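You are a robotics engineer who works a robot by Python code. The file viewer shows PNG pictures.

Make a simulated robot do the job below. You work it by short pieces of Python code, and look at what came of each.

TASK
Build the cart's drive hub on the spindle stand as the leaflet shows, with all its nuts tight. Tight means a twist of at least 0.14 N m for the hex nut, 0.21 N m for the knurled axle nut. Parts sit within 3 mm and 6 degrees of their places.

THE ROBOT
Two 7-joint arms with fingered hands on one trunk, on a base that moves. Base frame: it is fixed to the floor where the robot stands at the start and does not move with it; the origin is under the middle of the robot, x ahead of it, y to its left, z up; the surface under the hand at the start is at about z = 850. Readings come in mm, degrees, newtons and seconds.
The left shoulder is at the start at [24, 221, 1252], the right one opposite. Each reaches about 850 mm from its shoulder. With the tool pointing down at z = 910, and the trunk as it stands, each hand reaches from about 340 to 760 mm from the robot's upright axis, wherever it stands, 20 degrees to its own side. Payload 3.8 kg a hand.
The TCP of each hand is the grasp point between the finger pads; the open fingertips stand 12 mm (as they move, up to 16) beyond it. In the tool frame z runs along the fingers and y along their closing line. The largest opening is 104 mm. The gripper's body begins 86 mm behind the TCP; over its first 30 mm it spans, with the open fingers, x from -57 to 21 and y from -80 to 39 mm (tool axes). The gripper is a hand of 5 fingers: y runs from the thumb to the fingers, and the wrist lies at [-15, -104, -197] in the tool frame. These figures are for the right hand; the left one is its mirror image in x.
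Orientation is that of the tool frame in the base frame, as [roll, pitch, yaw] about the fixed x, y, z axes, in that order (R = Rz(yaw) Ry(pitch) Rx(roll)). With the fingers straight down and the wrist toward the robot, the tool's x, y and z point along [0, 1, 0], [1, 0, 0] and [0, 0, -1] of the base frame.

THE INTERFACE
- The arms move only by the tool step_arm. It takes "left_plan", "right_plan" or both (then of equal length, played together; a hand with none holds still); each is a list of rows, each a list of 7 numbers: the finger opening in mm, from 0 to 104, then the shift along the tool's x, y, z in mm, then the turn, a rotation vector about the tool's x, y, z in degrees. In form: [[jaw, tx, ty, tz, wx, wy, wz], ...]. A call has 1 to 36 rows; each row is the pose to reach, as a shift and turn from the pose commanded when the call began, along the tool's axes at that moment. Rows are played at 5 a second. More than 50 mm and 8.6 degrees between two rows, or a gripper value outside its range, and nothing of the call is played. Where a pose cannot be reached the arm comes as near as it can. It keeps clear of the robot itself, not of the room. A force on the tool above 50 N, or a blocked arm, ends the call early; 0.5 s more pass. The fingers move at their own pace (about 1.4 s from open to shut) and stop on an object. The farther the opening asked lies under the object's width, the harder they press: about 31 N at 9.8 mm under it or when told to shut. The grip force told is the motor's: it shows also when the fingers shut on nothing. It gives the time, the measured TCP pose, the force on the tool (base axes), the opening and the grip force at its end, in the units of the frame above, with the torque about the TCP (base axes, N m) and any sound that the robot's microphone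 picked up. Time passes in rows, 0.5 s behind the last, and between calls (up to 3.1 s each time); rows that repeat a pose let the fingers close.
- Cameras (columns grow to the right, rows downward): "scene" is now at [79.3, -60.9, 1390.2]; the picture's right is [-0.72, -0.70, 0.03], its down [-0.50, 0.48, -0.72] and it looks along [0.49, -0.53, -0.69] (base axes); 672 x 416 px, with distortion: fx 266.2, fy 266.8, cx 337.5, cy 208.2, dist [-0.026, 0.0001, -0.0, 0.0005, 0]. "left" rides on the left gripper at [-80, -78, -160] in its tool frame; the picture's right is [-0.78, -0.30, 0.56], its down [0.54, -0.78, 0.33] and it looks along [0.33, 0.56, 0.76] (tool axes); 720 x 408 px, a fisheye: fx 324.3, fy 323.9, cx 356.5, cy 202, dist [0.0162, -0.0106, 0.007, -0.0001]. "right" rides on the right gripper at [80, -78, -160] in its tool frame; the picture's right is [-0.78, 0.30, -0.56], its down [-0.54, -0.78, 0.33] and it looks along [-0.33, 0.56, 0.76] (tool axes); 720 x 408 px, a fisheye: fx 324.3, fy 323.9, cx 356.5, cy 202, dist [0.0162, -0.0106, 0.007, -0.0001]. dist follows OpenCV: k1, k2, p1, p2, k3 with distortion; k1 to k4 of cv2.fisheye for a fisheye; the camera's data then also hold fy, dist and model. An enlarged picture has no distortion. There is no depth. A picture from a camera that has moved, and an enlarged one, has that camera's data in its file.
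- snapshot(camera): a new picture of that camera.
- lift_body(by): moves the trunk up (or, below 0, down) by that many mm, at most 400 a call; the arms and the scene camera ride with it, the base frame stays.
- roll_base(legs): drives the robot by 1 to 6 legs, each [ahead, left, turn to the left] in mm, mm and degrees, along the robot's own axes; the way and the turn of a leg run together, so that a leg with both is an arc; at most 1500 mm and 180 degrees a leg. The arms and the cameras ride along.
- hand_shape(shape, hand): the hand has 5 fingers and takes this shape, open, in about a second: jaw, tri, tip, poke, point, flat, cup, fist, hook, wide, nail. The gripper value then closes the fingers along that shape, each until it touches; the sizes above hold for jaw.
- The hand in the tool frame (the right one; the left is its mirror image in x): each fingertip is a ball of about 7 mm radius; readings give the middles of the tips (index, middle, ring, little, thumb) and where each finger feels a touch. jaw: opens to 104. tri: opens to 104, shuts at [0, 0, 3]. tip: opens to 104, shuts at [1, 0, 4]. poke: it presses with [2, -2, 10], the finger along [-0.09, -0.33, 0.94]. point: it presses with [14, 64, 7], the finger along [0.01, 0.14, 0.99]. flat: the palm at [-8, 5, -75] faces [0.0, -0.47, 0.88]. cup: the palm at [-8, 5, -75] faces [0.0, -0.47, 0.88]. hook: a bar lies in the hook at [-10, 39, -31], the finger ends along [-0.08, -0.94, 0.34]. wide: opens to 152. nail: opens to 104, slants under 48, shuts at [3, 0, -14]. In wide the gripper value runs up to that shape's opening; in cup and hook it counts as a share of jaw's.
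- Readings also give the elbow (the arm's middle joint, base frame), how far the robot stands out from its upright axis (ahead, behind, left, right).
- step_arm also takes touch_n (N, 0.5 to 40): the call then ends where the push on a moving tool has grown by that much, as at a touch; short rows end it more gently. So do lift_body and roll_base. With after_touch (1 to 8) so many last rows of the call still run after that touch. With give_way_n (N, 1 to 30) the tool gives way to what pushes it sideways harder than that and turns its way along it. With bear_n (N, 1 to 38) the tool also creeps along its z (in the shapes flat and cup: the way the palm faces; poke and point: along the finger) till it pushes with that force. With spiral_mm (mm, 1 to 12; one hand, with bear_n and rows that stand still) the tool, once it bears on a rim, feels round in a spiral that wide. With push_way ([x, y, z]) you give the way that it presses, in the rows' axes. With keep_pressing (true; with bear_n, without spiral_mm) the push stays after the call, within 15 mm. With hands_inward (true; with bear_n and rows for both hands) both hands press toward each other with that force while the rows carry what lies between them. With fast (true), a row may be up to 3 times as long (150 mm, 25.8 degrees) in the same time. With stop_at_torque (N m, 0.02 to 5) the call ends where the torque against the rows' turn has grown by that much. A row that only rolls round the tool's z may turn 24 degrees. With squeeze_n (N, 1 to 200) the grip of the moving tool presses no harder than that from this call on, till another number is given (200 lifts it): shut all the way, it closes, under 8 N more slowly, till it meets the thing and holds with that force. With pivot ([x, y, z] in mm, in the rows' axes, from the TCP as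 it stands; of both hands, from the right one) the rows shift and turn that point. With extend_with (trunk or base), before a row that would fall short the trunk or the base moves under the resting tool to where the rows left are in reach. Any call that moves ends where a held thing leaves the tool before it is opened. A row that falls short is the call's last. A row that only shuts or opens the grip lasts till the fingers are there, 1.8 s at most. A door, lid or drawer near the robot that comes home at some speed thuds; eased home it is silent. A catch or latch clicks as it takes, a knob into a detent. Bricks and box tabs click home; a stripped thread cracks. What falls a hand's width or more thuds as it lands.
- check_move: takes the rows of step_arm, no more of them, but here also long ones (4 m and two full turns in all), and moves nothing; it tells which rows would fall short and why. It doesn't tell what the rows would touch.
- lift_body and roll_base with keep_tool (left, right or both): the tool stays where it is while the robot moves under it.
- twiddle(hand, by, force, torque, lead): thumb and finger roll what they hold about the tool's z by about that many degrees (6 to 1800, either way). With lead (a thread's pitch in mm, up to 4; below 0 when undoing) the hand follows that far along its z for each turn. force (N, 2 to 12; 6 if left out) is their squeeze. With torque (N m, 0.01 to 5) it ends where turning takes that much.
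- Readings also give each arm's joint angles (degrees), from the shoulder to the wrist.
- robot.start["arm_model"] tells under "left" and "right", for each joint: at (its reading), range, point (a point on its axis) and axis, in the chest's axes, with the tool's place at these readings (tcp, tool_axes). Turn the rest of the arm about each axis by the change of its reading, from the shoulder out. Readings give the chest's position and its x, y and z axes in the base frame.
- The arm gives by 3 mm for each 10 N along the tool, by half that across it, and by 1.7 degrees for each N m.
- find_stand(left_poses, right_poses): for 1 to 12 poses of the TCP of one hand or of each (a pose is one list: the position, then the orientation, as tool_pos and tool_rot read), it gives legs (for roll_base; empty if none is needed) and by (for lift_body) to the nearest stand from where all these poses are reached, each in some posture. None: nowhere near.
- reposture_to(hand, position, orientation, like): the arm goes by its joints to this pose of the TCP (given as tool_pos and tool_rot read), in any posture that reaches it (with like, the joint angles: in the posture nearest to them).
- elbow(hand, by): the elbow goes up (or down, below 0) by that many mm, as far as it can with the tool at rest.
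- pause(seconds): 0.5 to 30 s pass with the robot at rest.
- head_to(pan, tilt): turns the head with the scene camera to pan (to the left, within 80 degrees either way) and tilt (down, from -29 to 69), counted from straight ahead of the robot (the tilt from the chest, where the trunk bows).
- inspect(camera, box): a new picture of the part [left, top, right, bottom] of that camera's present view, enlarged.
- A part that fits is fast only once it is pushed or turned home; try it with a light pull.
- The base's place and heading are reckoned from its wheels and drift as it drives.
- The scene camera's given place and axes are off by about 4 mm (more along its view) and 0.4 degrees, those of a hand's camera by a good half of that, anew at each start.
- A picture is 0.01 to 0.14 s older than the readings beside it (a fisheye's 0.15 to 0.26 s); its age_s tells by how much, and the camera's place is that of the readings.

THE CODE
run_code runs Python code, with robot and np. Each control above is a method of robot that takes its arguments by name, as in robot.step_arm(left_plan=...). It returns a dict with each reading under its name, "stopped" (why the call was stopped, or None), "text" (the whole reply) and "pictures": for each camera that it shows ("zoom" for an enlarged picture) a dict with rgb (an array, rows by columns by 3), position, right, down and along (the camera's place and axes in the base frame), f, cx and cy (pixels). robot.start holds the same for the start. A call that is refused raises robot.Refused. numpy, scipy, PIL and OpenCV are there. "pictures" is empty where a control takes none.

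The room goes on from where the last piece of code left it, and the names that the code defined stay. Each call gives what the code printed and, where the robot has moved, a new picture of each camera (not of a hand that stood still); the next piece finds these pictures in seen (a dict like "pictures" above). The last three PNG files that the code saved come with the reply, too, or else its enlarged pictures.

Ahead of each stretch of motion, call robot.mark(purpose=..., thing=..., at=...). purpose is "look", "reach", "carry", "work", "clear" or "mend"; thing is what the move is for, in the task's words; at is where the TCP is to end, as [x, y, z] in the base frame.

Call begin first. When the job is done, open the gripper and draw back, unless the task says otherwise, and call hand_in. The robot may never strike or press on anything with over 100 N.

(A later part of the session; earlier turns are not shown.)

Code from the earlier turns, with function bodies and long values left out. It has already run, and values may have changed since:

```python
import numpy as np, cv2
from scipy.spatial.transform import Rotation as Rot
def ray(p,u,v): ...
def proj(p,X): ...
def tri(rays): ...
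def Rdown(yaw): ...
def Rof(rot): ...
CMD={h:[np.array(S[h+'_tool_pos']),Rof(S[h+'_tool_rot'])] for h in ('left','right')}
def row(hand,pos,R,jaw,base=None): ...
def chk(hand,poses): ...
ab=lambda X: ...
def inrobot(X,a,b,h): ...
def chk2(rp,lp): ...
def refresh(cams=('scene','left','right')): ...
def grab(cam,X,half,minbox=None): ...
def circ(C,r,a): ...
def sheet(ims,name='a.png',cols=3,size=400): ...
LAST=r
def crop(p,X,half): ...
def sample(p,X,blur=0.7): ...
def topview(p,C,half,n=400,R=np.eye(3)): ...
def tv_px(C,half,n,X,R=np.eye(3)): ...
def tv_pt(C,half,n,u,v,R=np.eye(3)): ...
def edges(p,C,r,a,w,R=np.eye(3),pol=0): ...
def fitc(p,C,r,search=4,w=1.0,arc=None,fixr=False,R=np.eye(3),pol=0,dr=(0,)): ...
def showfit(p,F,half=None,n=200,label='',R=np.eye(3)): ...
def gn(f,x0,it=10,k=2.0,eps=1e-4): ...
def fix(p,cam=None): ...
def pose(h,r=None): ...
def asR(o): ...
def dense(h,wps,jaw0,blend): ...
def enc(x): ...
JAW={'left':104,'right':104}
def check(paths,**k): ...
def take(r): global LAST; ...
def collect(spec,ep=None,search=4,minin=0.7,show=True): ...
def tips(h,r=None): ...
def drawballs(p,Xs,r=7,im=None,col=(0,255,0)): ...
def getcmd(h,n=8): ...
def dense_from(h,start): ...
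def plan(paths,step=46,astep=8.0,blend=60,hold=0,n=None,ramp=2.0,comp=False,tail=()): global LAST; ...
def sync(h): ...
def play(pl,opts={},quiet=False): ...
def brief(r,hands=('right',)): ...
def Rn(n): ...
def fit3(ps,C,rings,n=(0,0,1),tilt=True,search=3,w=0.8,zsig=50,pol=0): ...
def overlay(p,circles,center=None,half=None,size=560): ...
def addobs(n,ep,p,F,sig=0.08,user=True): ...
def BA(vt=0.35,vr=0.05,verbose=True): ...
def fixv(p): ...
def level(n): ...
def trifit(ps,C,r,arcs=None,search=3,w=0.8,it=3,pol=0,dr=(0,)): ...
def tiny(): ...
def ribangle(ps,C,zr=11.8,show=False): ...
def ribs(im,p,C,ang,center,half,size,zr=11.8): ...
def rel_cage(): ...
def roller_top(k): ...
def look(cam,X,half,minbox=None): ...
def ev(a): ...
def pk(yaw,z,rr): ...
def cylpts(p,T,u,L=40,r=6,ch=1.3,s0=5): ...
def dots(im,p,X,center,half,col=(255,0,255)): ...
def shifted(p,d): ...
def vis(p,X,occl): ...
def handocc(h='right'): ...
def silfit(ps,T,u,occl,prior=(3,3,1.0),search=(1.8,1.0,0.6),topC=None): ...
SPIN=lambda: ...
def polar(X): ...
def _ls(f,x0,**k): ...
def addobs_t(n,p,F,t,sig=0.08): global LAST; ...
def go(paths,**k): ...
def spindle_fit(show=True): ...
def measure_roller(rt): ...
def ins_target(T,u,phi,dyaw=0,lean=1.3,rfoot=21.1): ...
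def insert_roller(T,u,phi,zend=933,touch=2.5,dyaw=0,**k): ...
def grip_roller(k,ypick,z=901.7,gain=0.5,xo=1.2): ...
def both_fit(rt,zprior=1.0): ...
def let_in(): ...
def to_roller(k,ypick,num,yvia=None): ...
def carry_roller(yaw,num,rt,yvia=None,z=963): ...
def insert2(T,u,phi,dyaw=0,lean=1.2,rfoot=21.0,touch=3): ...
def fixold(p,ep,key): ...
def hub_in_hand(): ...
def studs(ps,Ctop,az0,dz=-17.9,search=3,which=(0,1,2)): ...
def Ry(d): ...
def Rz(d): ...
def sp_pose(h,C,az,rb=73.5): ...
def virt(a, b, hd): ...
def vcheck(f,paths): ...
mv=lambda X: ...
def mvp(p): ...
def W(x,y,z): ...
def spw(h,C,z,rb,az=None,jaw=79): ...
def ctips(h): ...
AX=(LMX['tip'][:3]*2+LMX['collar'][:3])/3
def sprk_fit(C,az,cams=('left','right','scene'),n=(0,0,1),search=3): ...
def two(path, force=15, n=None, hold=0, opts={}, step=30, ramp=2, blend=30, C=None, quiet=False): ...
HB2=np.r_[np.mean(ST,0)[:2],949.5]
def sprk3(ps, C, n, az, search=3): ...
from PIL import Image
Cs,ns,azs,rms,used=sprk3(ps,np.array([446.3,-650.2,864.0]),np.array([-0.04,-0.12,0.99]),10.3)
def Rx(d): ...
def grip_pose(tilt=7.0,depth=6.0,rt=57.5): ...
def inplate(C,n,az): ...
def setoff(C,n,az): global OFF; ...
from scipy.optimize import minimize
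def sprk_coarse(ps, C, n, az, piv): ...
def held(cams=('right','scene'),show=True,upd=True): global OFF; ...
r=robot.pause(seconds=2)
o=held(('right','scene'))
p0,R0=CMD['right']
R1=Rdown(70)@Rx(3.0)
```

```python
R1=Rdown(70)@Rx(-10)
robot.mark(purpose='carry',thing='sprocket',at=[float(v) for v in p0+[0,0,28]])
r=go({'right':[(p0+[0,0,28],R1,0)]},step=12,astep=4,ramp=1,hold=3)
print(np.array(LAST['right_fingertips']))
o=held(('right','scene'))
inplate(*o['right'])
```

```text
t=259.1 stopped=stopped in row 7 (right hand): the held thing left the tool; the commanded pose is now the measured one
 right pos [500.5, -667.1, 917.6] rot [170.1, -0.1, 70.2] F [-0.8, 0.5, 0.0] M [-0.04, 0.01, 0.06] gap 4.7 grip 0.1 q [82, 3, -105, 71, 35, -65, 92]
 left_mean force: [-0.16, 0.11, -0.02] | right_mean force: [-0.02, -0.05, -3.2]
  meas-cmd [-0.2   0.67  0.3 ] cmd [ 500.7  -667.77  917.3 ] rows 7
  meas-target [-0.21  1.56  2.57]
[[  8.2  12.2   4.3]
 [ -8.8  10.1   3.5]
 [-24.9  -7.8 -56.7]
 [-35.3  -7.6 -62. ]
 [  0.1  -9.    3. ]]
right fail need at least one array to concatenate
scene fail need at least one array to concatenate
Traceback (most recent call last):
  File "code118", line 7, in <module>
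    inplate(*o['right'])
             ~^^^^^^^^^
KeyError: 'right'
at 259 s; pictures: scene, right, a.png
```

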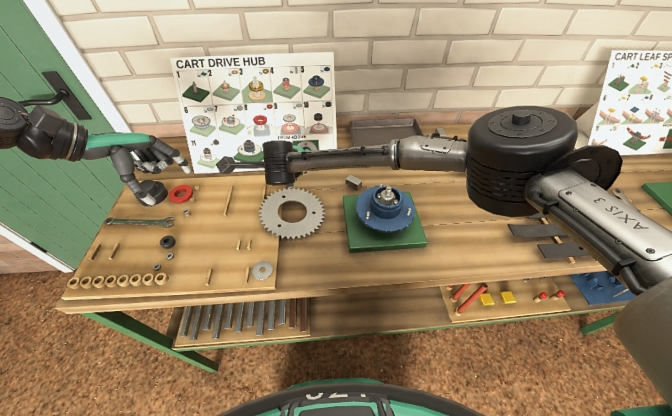

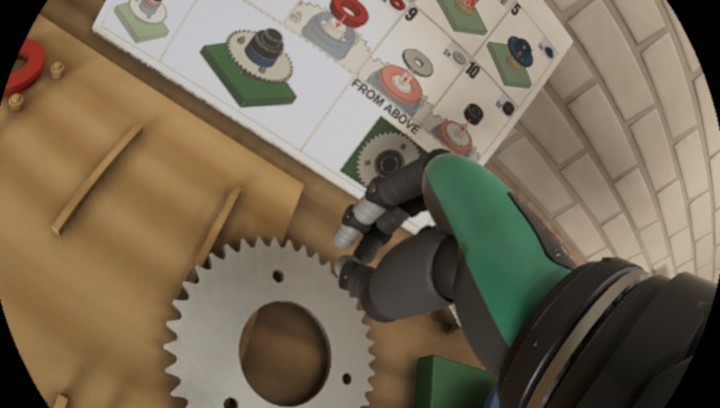

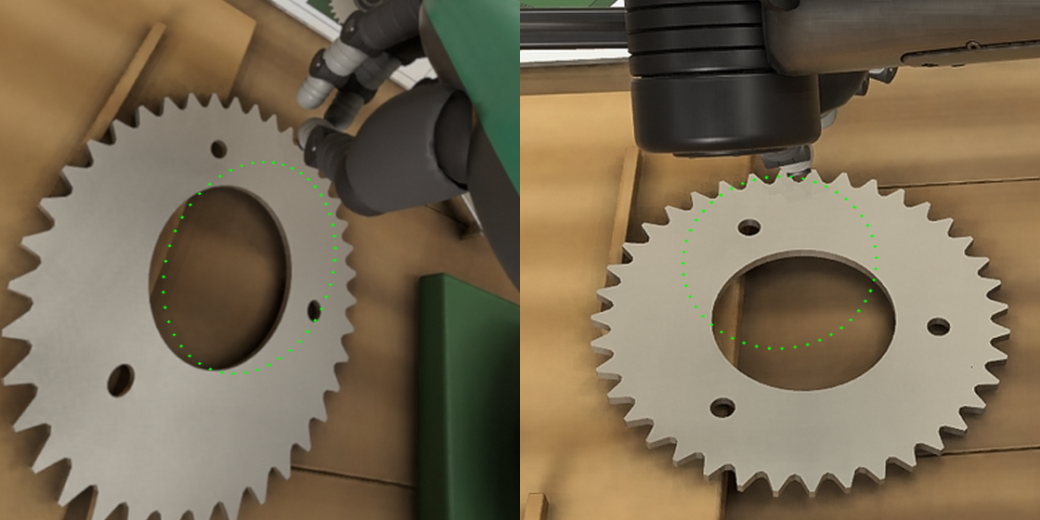

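```python
refresh()
qs=[look(c,Cs,105) for c in ('scene','right','left')]
C,n,az=sprk_coarse(qs[:1],Cs,ns,azs,Cs+[30,0,0])
for nm,pp in (('scene',qs[:1]),('right',qs[1:2]),('left',qs[2:]),('all',qs)):
    try:
        C1,n1,a1,rms,used=sprk3(pp,C,n,az); print(nm,C1,n1.round(3).tolist(),round(a1,2),rms,used)
        if nm=='scene': Cs2,ns2,azs2=C1,n1,a1
    except Exception as e: print(nm,e)
sheet([overlay(p,[(Cs2,36.6,ns2)]+[(Cs2+54*Rn(ns2)@ev(azs2+120*k),4.65,ns2) for k in range(3)],Cs2,100) for p in qs],size=520)
z=robot.inspect(camera='right',box=[300,170,460,330])['pictures']['zoom']; Image.fromarray(z['rgb']).save('z.png')
```

```text
scene [ 449.22 -650.34  864.38] [-0.038, -0.119, 0.992] 9.93 0.11 [0, 1, 2, 3]
right [ 449.55 -650.73  864.86] [-0.037, -0.122, 0.992] 9.84 0.11 [0, 1, 2, 3]
left [ 449.84 -650.88  863.43] [-0.046, -0.122, 0.992] 9.78 0.11 [0, 1, 2, 3]
all [ 449.74 -650.56  863.89] [-0.045, -0.122, 0.991] 9.87 0.32 [0, 1, 2, 3, 0, 1, 2, 3, 0, 1, 2, 3]
at 259 s; pictures: a.png, z.png
```

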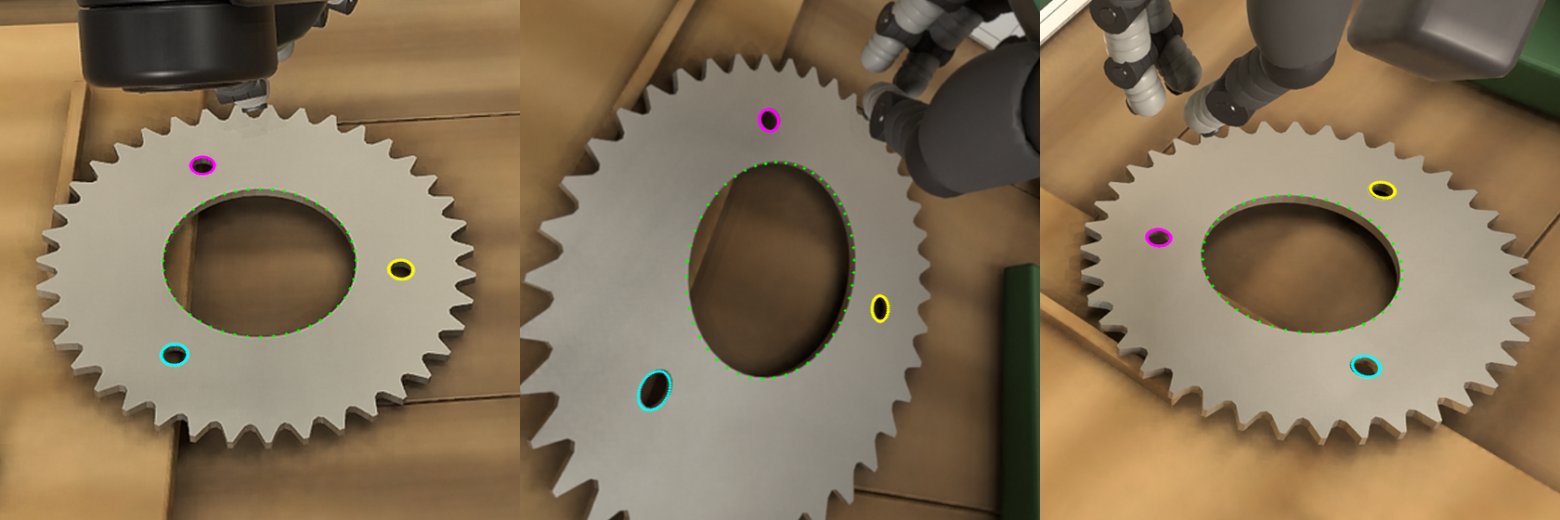

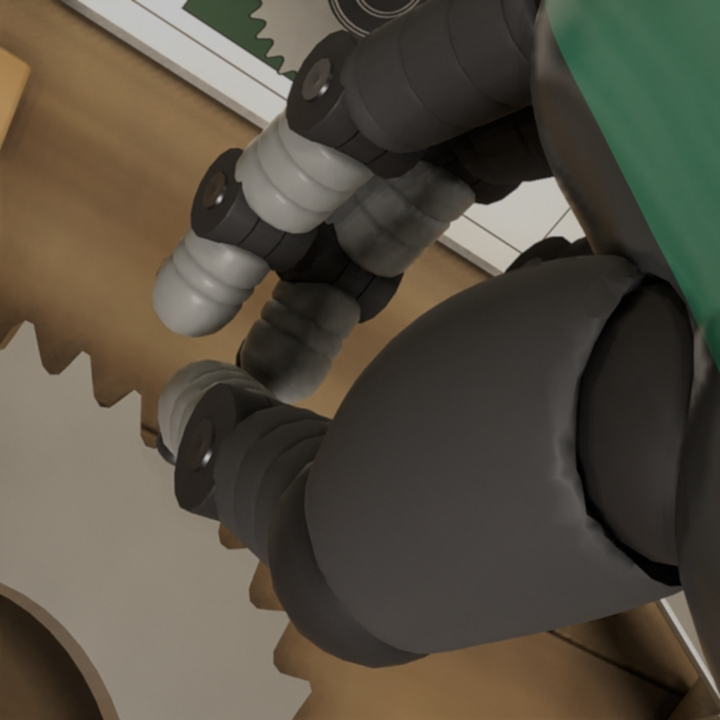

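```python
Cs,ns,azs=Cs2,ns2,azs2; Rs=Rn(ns)
gaz=azs-2.5*360/39     # a tooth gap
er=Rs@ev(gaz)
RN=grip_pose(0)
robot.mark(purpose='mend',thing='sprocket, new grip with the nails',at=[float(v) for v in Cs+58*er])
r=robot.hand_shape(shape='nail',hand='right'); take(r); JAW['right']=104
print(np.array(LAST['right_fingertips']), LAST['right_finger_gap'])
r=go({'right':[(Cs+58*er+24*ns,RN,47)]},hold=3)
print(np.array(LAST['right_fingertips']))
refresh()
X=CMD['right'][0]+5*ns
qs=[look(c,X,50) for c in ('right','left','scene')]
T=ctips('right')[[0,4]]
ims=[]
for p in qs:
    q=dict(p); q['rgb']=drawballs(p,list(T)); ims.append(overlay(q,[],X,48))
sheet(ims,size=520)
```

```text
[[  1.8  55.7   3.3]
 [ -9.   -3.2 -47.2]
 [-25.5  -6.8 -55.7]
 [-35.3  -7.6 -62. ]
 [  0.5 -56.8   3.3]] 97.2
t=262.2 stopped=None
 right pos [504.4, -666.8, 887.7] rot [179.6, -7.0, 77.0] F [-0.8, -0.4, -0.8] M [0.0, 0.01, 0.01] gap 47.4 grip 0.0 q [79, 5, -101, 64, 47, -51, 76]
 left_mean force: [-0.03, 0.17, -0.16] | right_mean force: [-0.07, 0.09, 0.06]
  meas-cmd [-0.35 -0.25 -1.04] cmd [ 504.75 -666.55  888.74] rows 9
  meas-target [-0.35 -0.25 -1.04]
[[  1.1  29.8 -14.7]
 [ -9.   -3.2 -47.2]
 [-25.   -6.9 -54.9]
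 [-35.3  -7.6 -62. ]
 [  0.5 -31.1 -14.4]]
at 262 s; pictures: scene, right, a.png
```

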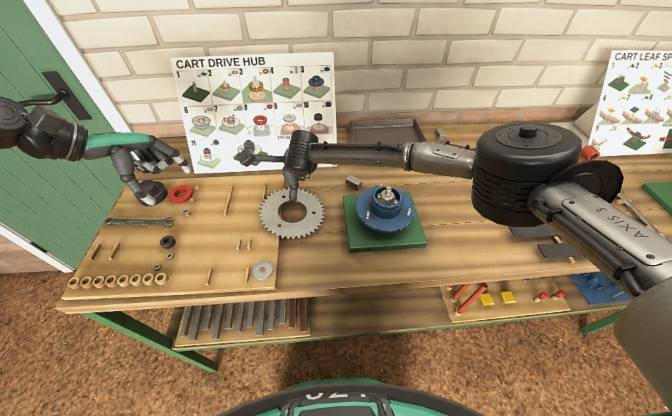

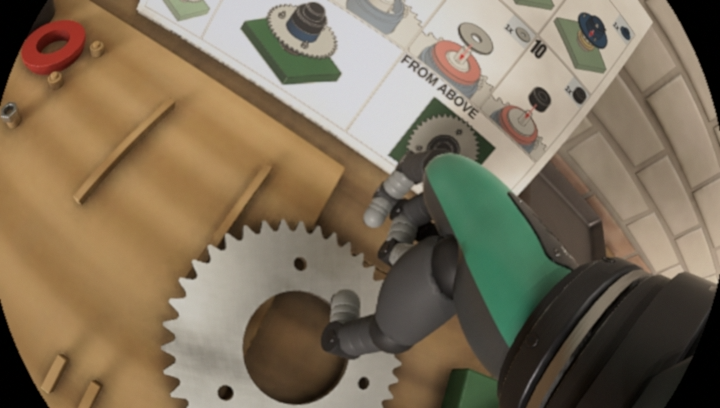

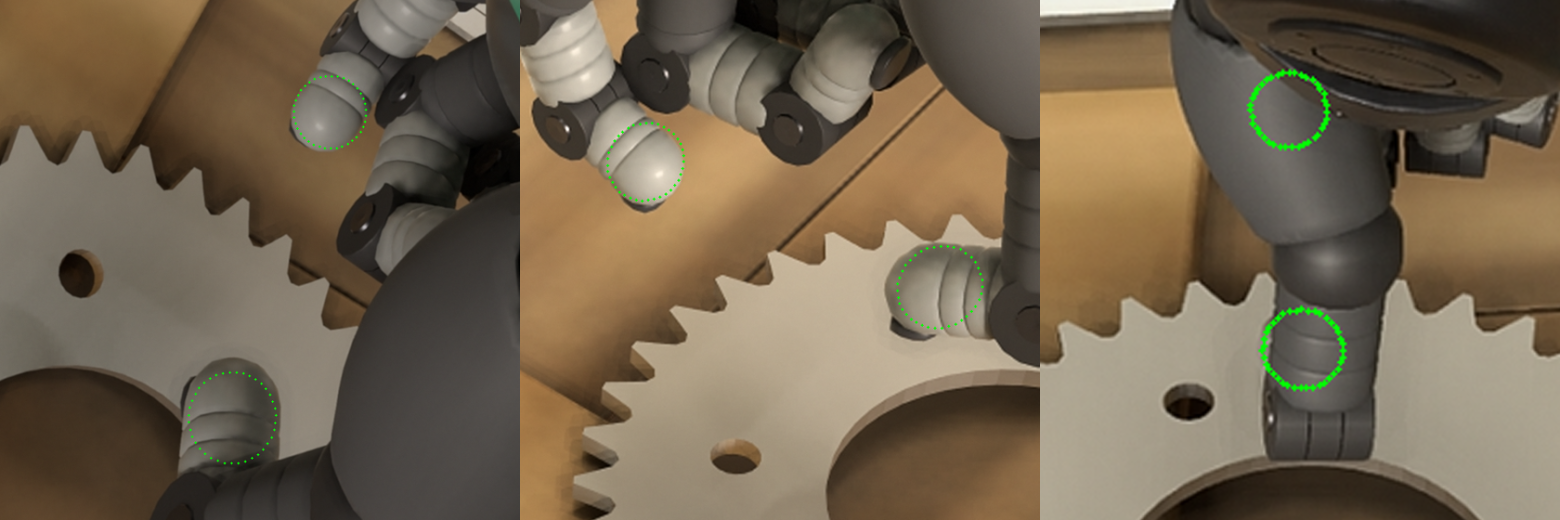

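```python
p,R=CMD['right']; ft=np.array(LAST['right_fingertips'])
ims=[]; QS={}
for nm,i in (('index',0),('thumb',4)):
    X=p+R@ft[i]
    for c in ('right','left'):
        q=look(c,X,22,minbox=30); QS[nm,c]=q
        uv=proj(q,X)[0]; h=20*q['f']/((X-q['position'])@q['along']); size=600; sc=size/(2*h)
        M=np.array([[sc,0,size/2-sc*uv[0]],[0,sc,size/2-sc*uv[1]]]); out=cv2.warpAffine(q['rgb'],M,(size,size),flags=cv2.INTER_CUBIC)
        out=(255*(out/255.)**0.7).astype(np.uint8); QS[nm,c,'M']=M
        for ax,col in ((0,(255,0,0)),(1,(0,255,0)),(2,(0,0,255))):
            a=proj(q,np.array([X,X+10*R[:,ax]]))*sc+M[:,2]; cv2.line(out,tuple(int(v) for v in a[0]),tuple(int(v) for v in a[1]),col,1,cv2.LINE_AA)
        ims.append(out)
        d=R.T@(X-q['position']); print(nm,c,'view dir in tool',d/np.linalg.norm(d),np.linalg.norm(d))
sheet(ims,cols=2,size=600)
```

```text
index right view dir in tool [-0.4   0.54  0.74] 203.99622996243008
index left view dir in tool [-0.68  0.41  0.61] 437.02923593116174
thumb right view dir in tool [-0.46  0.27  0.85] 179.26769862792443
thumb left view dir in tool [-0.71  0.29  0.64] 416.1732011009733
at 262 s; pictures: a.png
```

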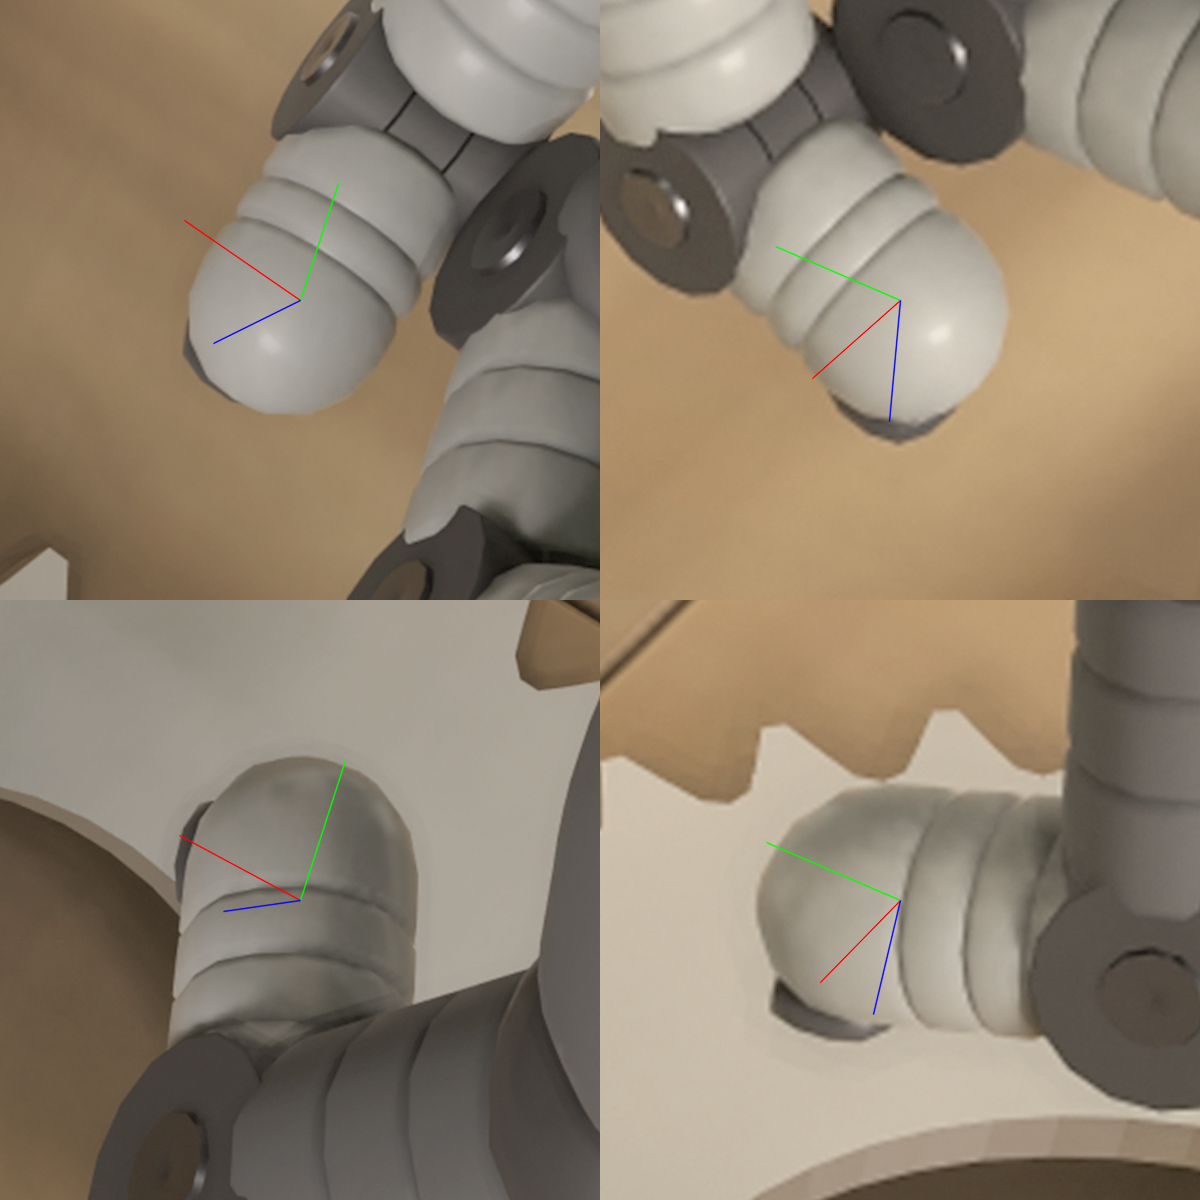

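```python
ea=ev(-18.2); eb=ev(71.8); RB=np.stack([ea,eb,[0,0,1.]],1)
q=look('scene',Cs+[-30,-60,0],230)
ims=[]
for z in (861.6,869.6):
    Cz=np.array([Cs[0],Cs[1],z])-40*ea-60*eb
    im=topview(q,Cz,200,800,RB).copy()
    for v in range(-200,201,20):
        for (a0,b0,a1,b1) in ((v,-200,v,200),(-200,v,200,v)):
            P=[(int(400-2*(b+60)),int(400-2*(a+40))) for a,b in ((a0-40,b0-60),(a1-40,b1-60))]
            ov=im.copy(); cv2.line(ov,P[0],P[1],(0,255,255),1); im=cv2.addWeighted(ov,0.3,im,0.7,0)
        cv2.putText(im,str(v-40),(2,int(400-2*v)),0,0.35,(255,255,255)); cv2.putText(im,str(v-60),(int(400-2*v)-10,795),0,0.35,(255,255,255))
    ims.append(im)
sheet(ims,cols=2,size=800)
print('AX rel',RB.T@(np.r_[AX[:2],0]-Cs))
```

```text
AX rel [ -38.77 -221.22 -864.38]
at 262 s; pictures: a.png
```

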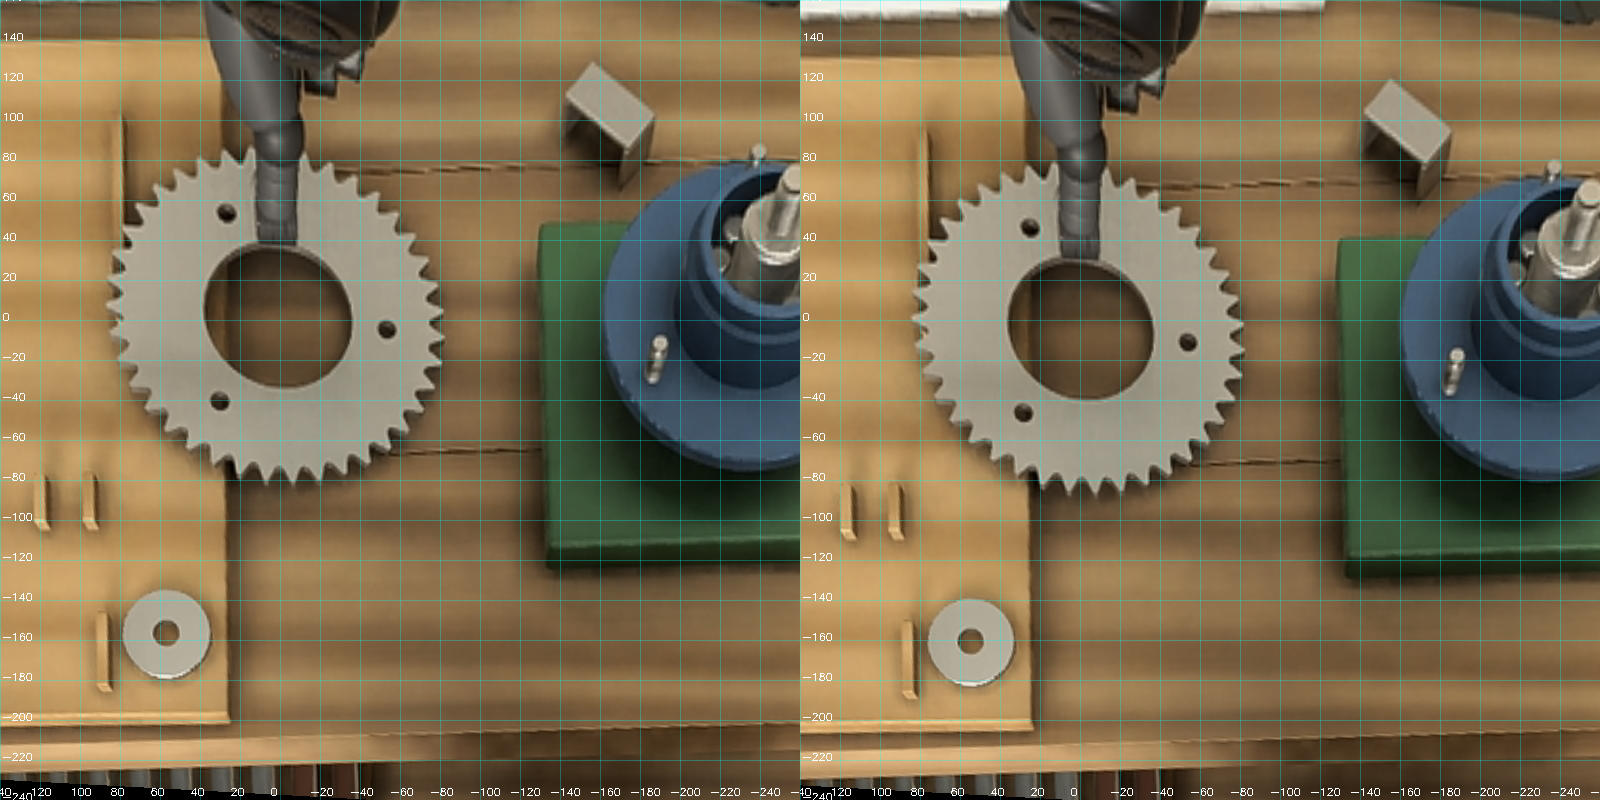

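```python
taz=azs-3*360/39; er=Rn(ns)@ev(taz); print('tooth az',taz)
PAZ=np.degrees(np.arctan2(er[1],er[0]))
def Rplate(az,tau,rho): return Rz(az)@Ry(-tau)@Rx(rho)
rho0=np.degrees(np.arcsin(-(ns@ev(PAZ+90)))); print('rho0',rho0,'n',Rplate(PAZ,0,rho0)[:,2],ns)
rr,aa=np.meshgrid(np.linspace(36.6,82.5,24),np.radians(np.arange(0,360,1.)))
BOT=np.stack([rr*np.cos(aa),rr*np.sin(aa),-4+0*rr],-1).reshape(-1,3)
Cs0=Cs.copy()
def Henv(X):
    d=(X-Cs0)@RB; h=np.full(len(X),849.6); h[d[:,1]>27]=861.6; h[(d[:,1]>75)&(d[:,1]<79)&(d[:,0]>-8)&(d[:,0]<95)]=869.6; return h
near0=Cs+Rplate(PAZ,0,rho0)@np.array([-82.5,0,-4])
def plate_at(tau,rho):
    Rp=Rplate(PAZ,tau,rho); C=near0-Rp@np.array([-82.5,0,-4]); X=C+BOT@Rp.T; g=X[:,2]-Henv(X); k=g.argmin(); C=C-[0,0,g[k]]; return C,Rp,BOT[k]
TP=np.array([[0,1,0],[1,0,0],[0,0,-1.]])   # tool axes in plate frame
def tool_at(C,Rp,alpha,fz=-2.5):
    R=Rp@TP@Rx(-alpha); F=C+Rp@np.array([84.8,0,fz]); return F-R@np.array([0,26,3.6]),R
for tau in (0,2,4,6,10,15,20,30,40,55):
    rho=np.interp(tau,[0,8,40],[rho0,rho0,0]); C,Rp,b=plate_at(tau,rho); al=np.interp(tau,[0,4,25],[3.5,3.5,11]); p,R=tool_at(C,Rp,al)
    print(tau,'C',C,'contact',b.round(0),'TCP',p,'thumb in plate',Rp.T@(p+R@[0,-26,3.5]-C))
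def rowsfor(poses,jaw):
    return {'right_plan':[row('right',p,R,jaw,CMD['right']) for p,R in poses]}
```

```text
tooth az -17.758338583520874
rho0 7.197990989608691 n [-0.04 -0.12  0.99] [-0.04 -0.12  0.99]
0 C [ 449.22 -650.34  864.16] contact [23. 75. -4.] TCP [ 505.03 -668.28  863.67] thumb in plate [32.89 -0.   -5.57]
2 C [ 449.04 -650.28  864.76] contact [-76.  28.  -4.] TCP [ 504.83 -668.22  866.31] thumb in plate [32.89  0.   -5.57]
4 C [ 448.76 -650.19  867.44] contact [-78.  28.  -4.] TCP [ 504.47 -668.1   871.04] thumb in plate [32.89 -0.   -5.57]
6 C [ 448.39 -650.07  870.13] contact [-78.  28.  -4.] TCP [ 503.97 -667.9   875.45] thumb in plate [32.93  0.   -6.22]
10 C [ 447.38 -649.71  875.71] contact [-78.  28.  -4.] TCP [ 502.57 -667.34  884.44] thumb in plate [33.04 -0.   -7.51]
15 C [ 445.59 -649.05  882.84] contact [-78.  28.  -4.] TCP [ 500.05 -666.39  895.79] thumb in plate [33.22 -0.   -9.12]
20 C [ 443.24 -648.21  889.78] contact [-78.  28.  -4.] TCP [ 496.69 -665.21  906.9 ] thumb in plate [ 33.45  -0.   -10.73]
30 C [ 436.9  -646.    902.86] contact [-78.  28.  -4.] TCP [ 487.1  -662.04  928.76] thumb in plate [ 33.74   0.   -12.32]
40 C [ 428.56 -643.14  914.5 ] contact [-78.  28.  -4.] TCP [ 473.67 -657.7   949.15] thumb in plate [ 33.74   0.   -12.32]
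55 C [ 412.77 -638.05  927.4 ] contact [-78.  28.  -4.] TCP [ 447.82 -649.36  973.14] thumb in plate [ 33.74   0.   -12.32]
at 262 s; pictures: none, as the robot has not moved
```

```python
piv=[]
for tau in (0,4,10,20,30,40,55):
    rho=np.interp(tau,[0,8,40],[rho0,rho0,0]); C,Rp,b=plate_at(tau,rho); al=np.interp(tau,[0,4,25],[3.5,3.5,8.5]); piv.append(tool_at(C,Rp,al))
HAZP=-15.5-(azs-taz); print('pinch azimuth at hub',HAZP)
HUBC=np.r_[HB2[:2],0]
def hubpose(tau,xn,zn,az=None):
    # near edge of the centre hole (bottom face) at radius xn (negative = near side), height zn
    Rp=Rplate(HAZP if az is None else az,tau,0); e=ev(HAZP if az is None else az); N=HUBC+xn*e+[0,0,zn]; return N-Rp@np.array([-36.6,0,-4]),Rp
hp=[]
for tau,xn,zn in ((55,-60,1000),(55,-42,965),(35,-35,955),(15,-36,958),(0,-36.6,965)):
    C,Rp=hubpose(tau,xn,zn); p,R=tool_at(C,Rp,8.5); hp.append((p,R)); print(tau,'TCP',p,'low rim',C+Rp@[-83,0,-4],'wrist',p+R@[-15,-104,-197])
r=robot.check_move(**rowsfor(piv+hp,0)); print('\n'.join(l for l in r['text'].split('\n') if 'fingertips' not in l))
```

```text
pinch azimuth at hub -43.19230769230769
55 TCP [ 339.01 -845.52 1078.64] low rim [ 280.55 -790.63  961.99] wrist [ 166.38 -704.02 1073.47]
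55 TCP [ 352.14 -857.84 1043.64] low rim [ 293.67 -802.95  926.99] wrist [ 179.5  -716.34 1038.47]
35 TCP [ 374.49 -878.83 1010.58] low rim [ 290.47 -799.94  928.39] wrist [ 210.36 -745.32 1081.88]
15 TCP [ 384.23 -887.97  983.8 ] low rim [ 284.77 -794.6   945.99] wrist [ 247.16 -779.86 1122.99]
0 TCP [ 386.38 -889.99  966.22] low rim [ 283.18 -793.1   965.  ] wrist [ 279.9  -810.6  1145.68]
every row is in reach
at 262 s; pictures: scene
```

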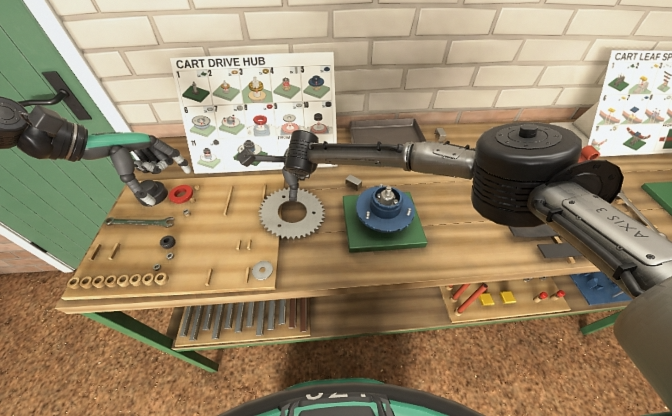

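```python
PG,RG=piv[0]; PG=PG+[-0.4,0.1,0.15]
robot.mark(purpose='reach',thing='sprocket',at=[float(v) for v in PG])
r=robot.hand_shape(shape='tri',hand='right'); take(r); JAW['right']=104
r=go({'right':[(PG+14*ns,RG,56),(PG+5*ns,RG,53),(PG,RG,52)]},step=7,ramp=1,blend=4,hold=2)
print(np.array(LAST['right_fingertips']))
refresh(); pr=look('right',Cs+30*er,85); pl_=look('left',Cs+30*er,85)
C1,n1,a1,rms,used=sprk3([pr],Cs,ns,azs); print(C1,n1,a1,rms,used); inplate(C1,n1,a1)
sheet([overlay(p,[],Cs+55*er+5*ns,55) for p in (pr,pl_)],size=520,cols=2)
```

```text
t=265.3 stopped=None
 right pos [503.3, -669.5, 865.6] rot [176.4, -7.1, 72.5] F [0.4, -0.3, -0.6] M [0.01, -0.03, 0.05] gap 51.7 grip 0.0 q [77, 4, -104, 64, 39, -52, 87]
 left_mean force: [0.02, -0.15, -0.17] | right_mean force: [-0.14, 0.24, 0.08]
  meas-cmd [-1.33 -1.32  1.78] cmd [ 504.63 -668.18  863.82] rows 8
  meas-target [-1.33 -1.32  1.78]
[[  9.4  33.    4.3]
 [ -7.4  34.1   4.5]
 [-25.   -6.9 -54.9]
 [-35.3  -7.6 -62. ]
 [ -0.1 -34.5   2.8]]
[ 449.85 -649.42  864.03] [-0.04 -0.12  0.99] 9.696030255573149 0.09 [0, 1, 2, 3]
tips in plate frame [array([91.1,  8.7, -2.2]), array([92.2, -8.1, -2.2]), array([23.6, -1.1, -4.9])]
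at 265 s; pictures: scene, right, a.png
```

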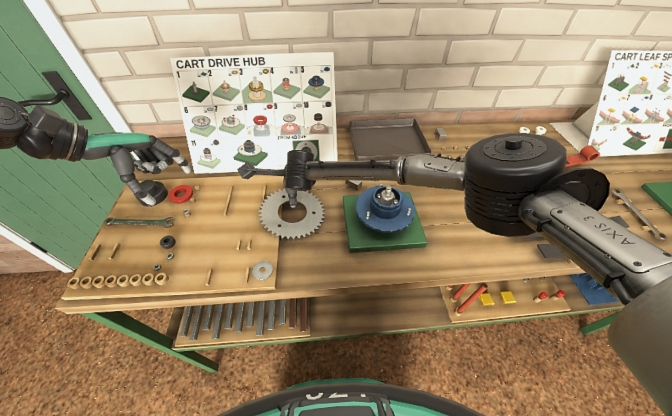

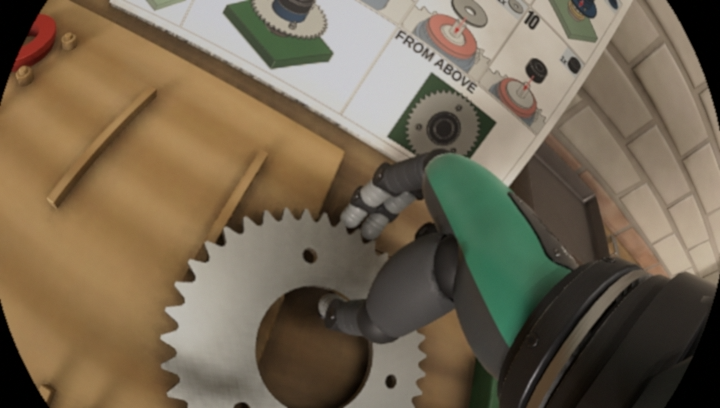

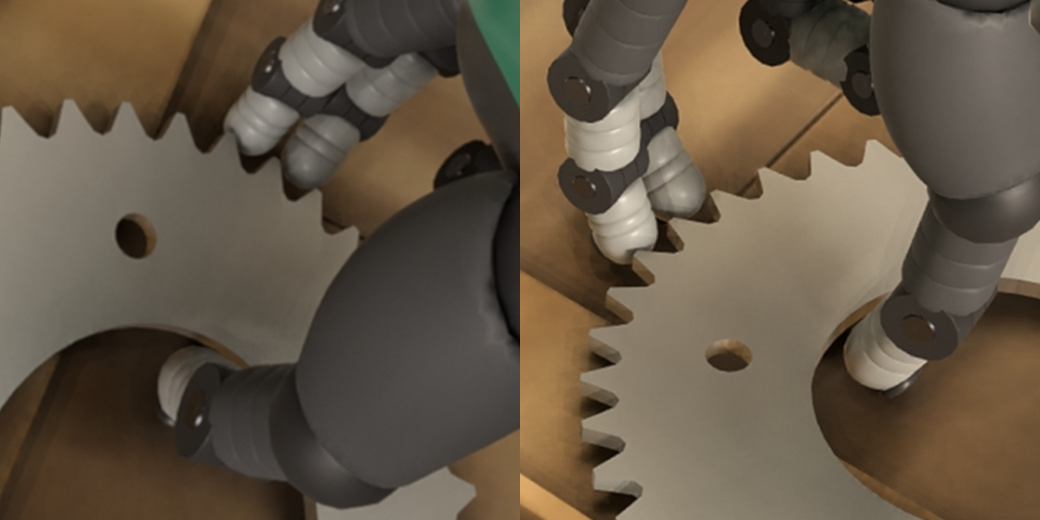

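```python
P1=CMD['right'][0]-1.3*ns+0.9*er+0.6*np.cross(ns,er)
r=go({'right':[(P1,RG,48)]},n=1,tail=(38,0,0,0))
print(np.array(LAST['right_fingertips']))
refresh(); pr=look('right',Cs+30*er,85)
C1,n1,a1,rms,used=sprk3([pr],Cs,ns,azs); print(C1,n1,a1,rms,used); inplate(C1,n1,a1); setoff(C1,n1,a1)
DG=P1-piv[0][0]; print('DG',DG)
def pivpose(tau):
    rho=np.interp(tau,[0,8,40],[rho0,rho0,0]); C,Rp,b=plate_at(tau,rho); al=np.interp(tau,[0,2,16],[3.5,3.5,8.5]); p,R=tool_at(C,Rp,al); return p+DG,R
if LAST['right_grasp_force']>25:
    robot.mark(purpose='carry',thing='sprocket, tilted up to hang on the thumb',at=[float(v) for v in pivpose(20)[0]])
    r=play(rowsfor([pivpose(t) for t in (1,3,6,9.5,13,16.5,19,20,20,20,20)],0))
    print(np.array(LAST['right_fingertips']))
    o=held(('right','scene','left')); inplate(*o['right'])
```

```text
t=267.7 stopped=None
 right pos [505.2, -667.7, 862.9] rot [176.4, -6.9, 72.3] F [-1.0, 0.1, -0.7] M [-0.12, -0.03, -0.05] gap 16.4 grip 30.5 q [76, 3, -104, 63, 39, -52, 87]
 left_mean force: [-0.08, -0.06, 0.02] | right_mean force: [-0.21, -0.26, 0.01] | right_touch: [[10.8, 26.9, -34.9], [-10.1, 28.8, -29.8], [-27.7, 10.3, -35.0], -, [1.4, -14.9, -25.8]]
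  meas-cmd [-0.52  0.04  0.29] cmd [ 505.72 -667.74  862.61] rows 5
  meas-target [-0.52  0.04  0.29]
[[  9.4  10.3   1.4]
 [ -9.8   2.9  -2.8]
 [-24.6  -3.3 -65.4]
 [-37.3  -5.  -70. ]
 [  0.5  -5.6  -1.4]]
[ 448.23 -655.42  858.64] [-0.04 -0.15  0.99] 7.631222021903802 0.14 [2, 3]
tips in plate frame [array([68.1, 18.7,  2.7]), array([61.2, -0.7,  7. ]), array([52.4,  9.2,  4.6])]
DG [ 0.69  0.55 -1.07]
t=270.3 stopped=None
 right pos [497.8, -664.7, 905.4] rot [151.3, -4.2, 74.0] F [0.3, -0.1, -4.0] M [-0.1, -0.12, 0.04] gap 16.4 grip 30.9 q [77, 6, -110, 80, 5, -67, 112]
 left_mean force: [0.1, 0.08, 0.16] | right_mean force: [-0.2, -0.41, -3.67] | right_touch: [[11.1, 27.0, -34.1], [-9.0, 29.2, -30.9], [-29.5, 6.5, -38.9], -, [0.9, -14.6, -27.8]]
  meas-cmd [ 0.54 -0.05 -0.74] cmd [ 497.26 -664.65  906.14] rows 11
[[  9.1   8.7   1.2]
 [ -9.7   2.1  -3.6]
 [-24.6  -3.3 -65.4]
 [-37.3  -5.  -70. ]
 [ -0.1  -4.4  -0.6]]
right fail need at least one array to concatenate
scene C [ 434.7  -655.88  894.37] n [-0.441, -0.19, 0.877] az 8.69 0.11 [1, 2] | tool C [-10.03 -60.19 -20.16] n [-0.241, 0.104, -0.965]
left fail need at least one array to concatenate
Traceback (most recent call last):
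  File "code126", line 14, in <module>
    o=held(('right','scene','left')); inplate(*o['right'])
                                               ~^^^^^^^^^
KeyError: 'right'
at 270 s; pictures: scene, right, a.png
```

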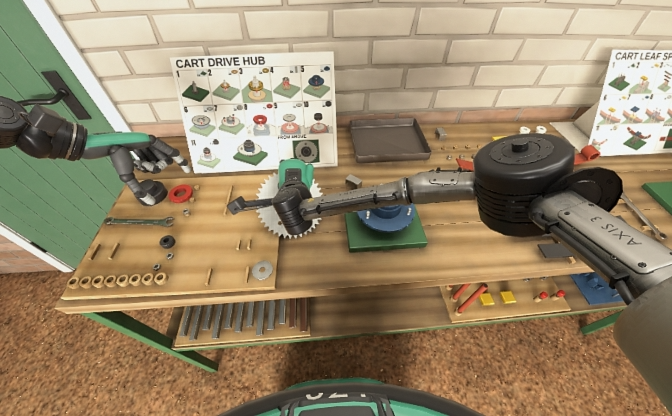

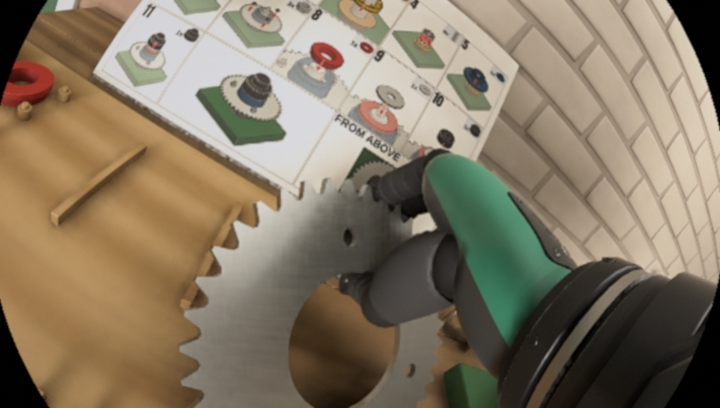

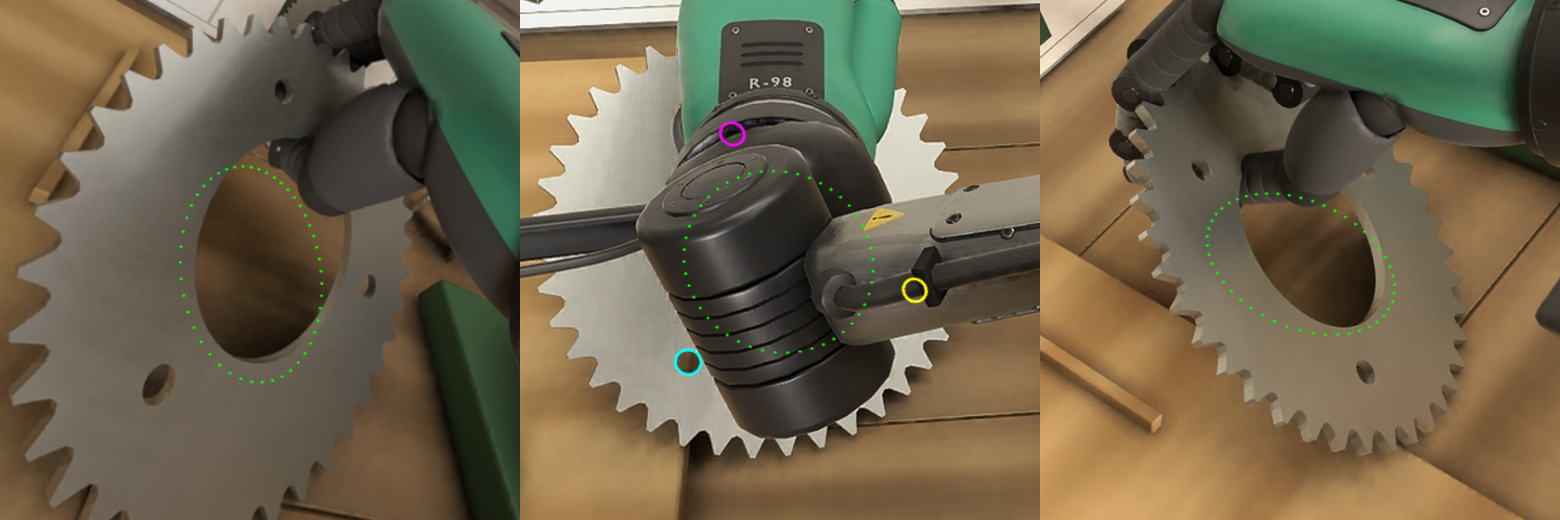

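```python
p,R=CMD['right']
# first guess from the touch points
nt=np.array([0,-0.12,-1.]); nt/=np.linalg.norm(nt); et=np.array([0,1,-0.12]); et/=np.linalg.norm(et)
Ct=np.array([0.5,-15,-29.])-36.6*et
OFF=[Ct,nt,Rot.from_rotvec(np.radians(27.7)*nt).apply(et)]
o=held(('right','left'))
inplate(*o['right'])
```

```text
right C [ 441.73 -650.04  903.66] n [-0.563, -0.038, 0.825] az 18.25 0.27 [0, 2] | tool C [ -1.79 -51.54 -25.38] n [-0.133, -0.065, -0.989]
left fail need at least one array to concatenate
tips in plate frame [array([ 58.7,   1.5, -31.7]), array([ 50.9, -15.8, -24. ]), array([ 45.1,  -6.1, -27.8])]
at 270 s; pictures: a.png
```

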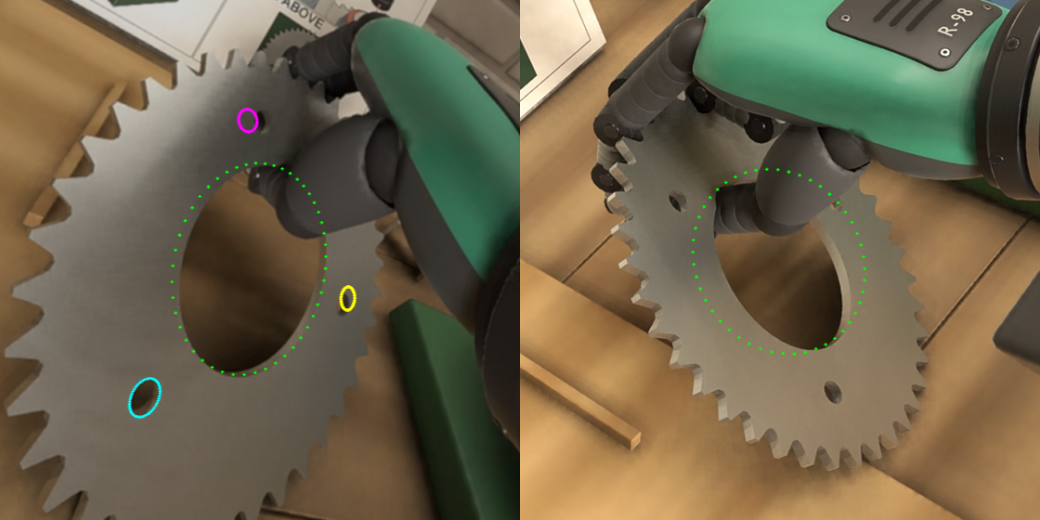

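```python
def crop(p,center,half,size=700):
    uv=proj(p,center)[0]; h=half*p['f']/((np.array(center)-p['position'])@p['along']); sc=size/(2*h)
    M=np.array([[sc,0,size/2-sc*uv[0]],[0,sc,size/2-sc*uv[1]]]); return cv2.warpAffine(p['rgb'],M,(size,size),flags=cv2.INTER_CUBIC),M
Cg=np.array([441.7,-650,903.])
Q=o['q']; CR={c:crop(Q[c],Cg,95) for c in Q}
sheet([CR['right'][0],CR['left'][0]],cols=2,size=700)
```

```text
at 270 s; pictures: a.png
```

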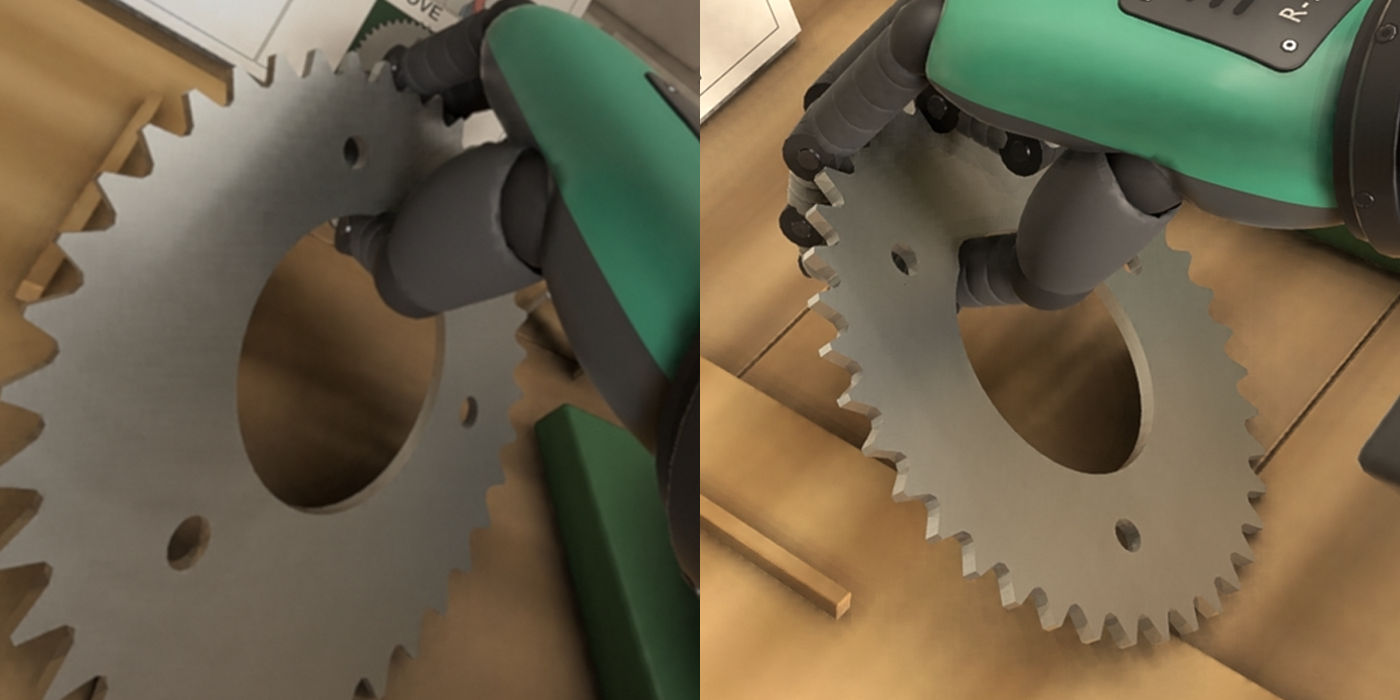

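```python
def cray(c,u,v):
    M=CR[c][1]; return ray(Q[c],(u-M[0,2])/M[0,0],(v-M[1,2])/M[1,1])
H=[]
for (a,b) in (((355.5,153),(204,260)),((188.5,543),(427.5,535)),((467.5,412),(433,262))):
    X,e=tri([cray('right',*a),cray('left',*b)]); H.append(X); print(X,e)
H=np.array(H); C=H.mean(0); n=np.cross(H[1]-H[0],H[2]-H[0]); n/=np.linalg.norm(n); el=Rn(n).T@(H[0]-C); az=np.degrees(np.arctan2(el[1],el[0])); print(C,n,az,np.linalg.norm(H-C,axis=1))
def pnp(c,pts,C,n,az):
    rs=[cray(c,*p_) for p_ in pts]
    def f(x):
        nn=np.array([x[3],x[4],1.]); nn/=np.linalg.norm(nn); out=[]
        for k,(o_,d) in enumerate(rs): out+=list(np.cross(x[:3]+54*Rn(nn)@ev(x[5]+120*k)-o_,d))
        return out
    s=_ls(f,np.r_[C,n[0]/n[2],n[1]/n[2],az]); nn=np.array([s.x[3],s.x[4],1.]); return s.x[:3],nn/np.linalg.norm(nn),s.x[5]
Cr,nr,ar=pnp('right',[(355.5,153),(188.5,543),(467.5,412)],C,n,az); print(Cr,nr,ar)
ims=[]
for c in ('right','left'):
    C1,n1,a1,rms,used=sprk3([Q[c]],Cr,nr,ar,search=1.5); print(c,C1,n1.round(3),a1,rms,used,'tool',R.T@(C1-p),(R.T@n1).round(3))
    ims.append(overlay(Q[c],[(C1,36.6,n1)]+[(C1+54*Rn(n1)@ev(a1+120*k),4.65,n1) for k in range(3)],C1,95,700))
sheet(ims,cols=2,size=700)
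```

```text
[ 480.27 -637.84  937.34] [0.5, 0.5]
[ 408.27 -613.09  882.35] [0.3, 0.3]
[ 430.2  -697.94  893.99] [0.4, 0.4]
[ 439.58 -649.62  904.56] [-0.62 -0.05  0.78] 15.06247346540979 [53.57 52.99 50.34]
[ 440.09 -651.21  904.02] [-0.62 -0.11  0.78] 18.80072321276882
right [ 440.01 -650.91  904.7 ] [-0.61 -0.11  0.79] 18.502566406147018 0.12 [0, 1, 2, 3] tool [ -3.03 -52.23 -27.04] [-0.22 -0.1  -0.97]
left [ 439.95 -650.76  903.47] [-0.62 -0.11  0.78] 18.580042129573375 0.12 [0, 1, 2] tool [ -2.99 -52.91 -26.  ] [-0.22 -0.11 -0.97]
at 270 s; pictures: a.png
```

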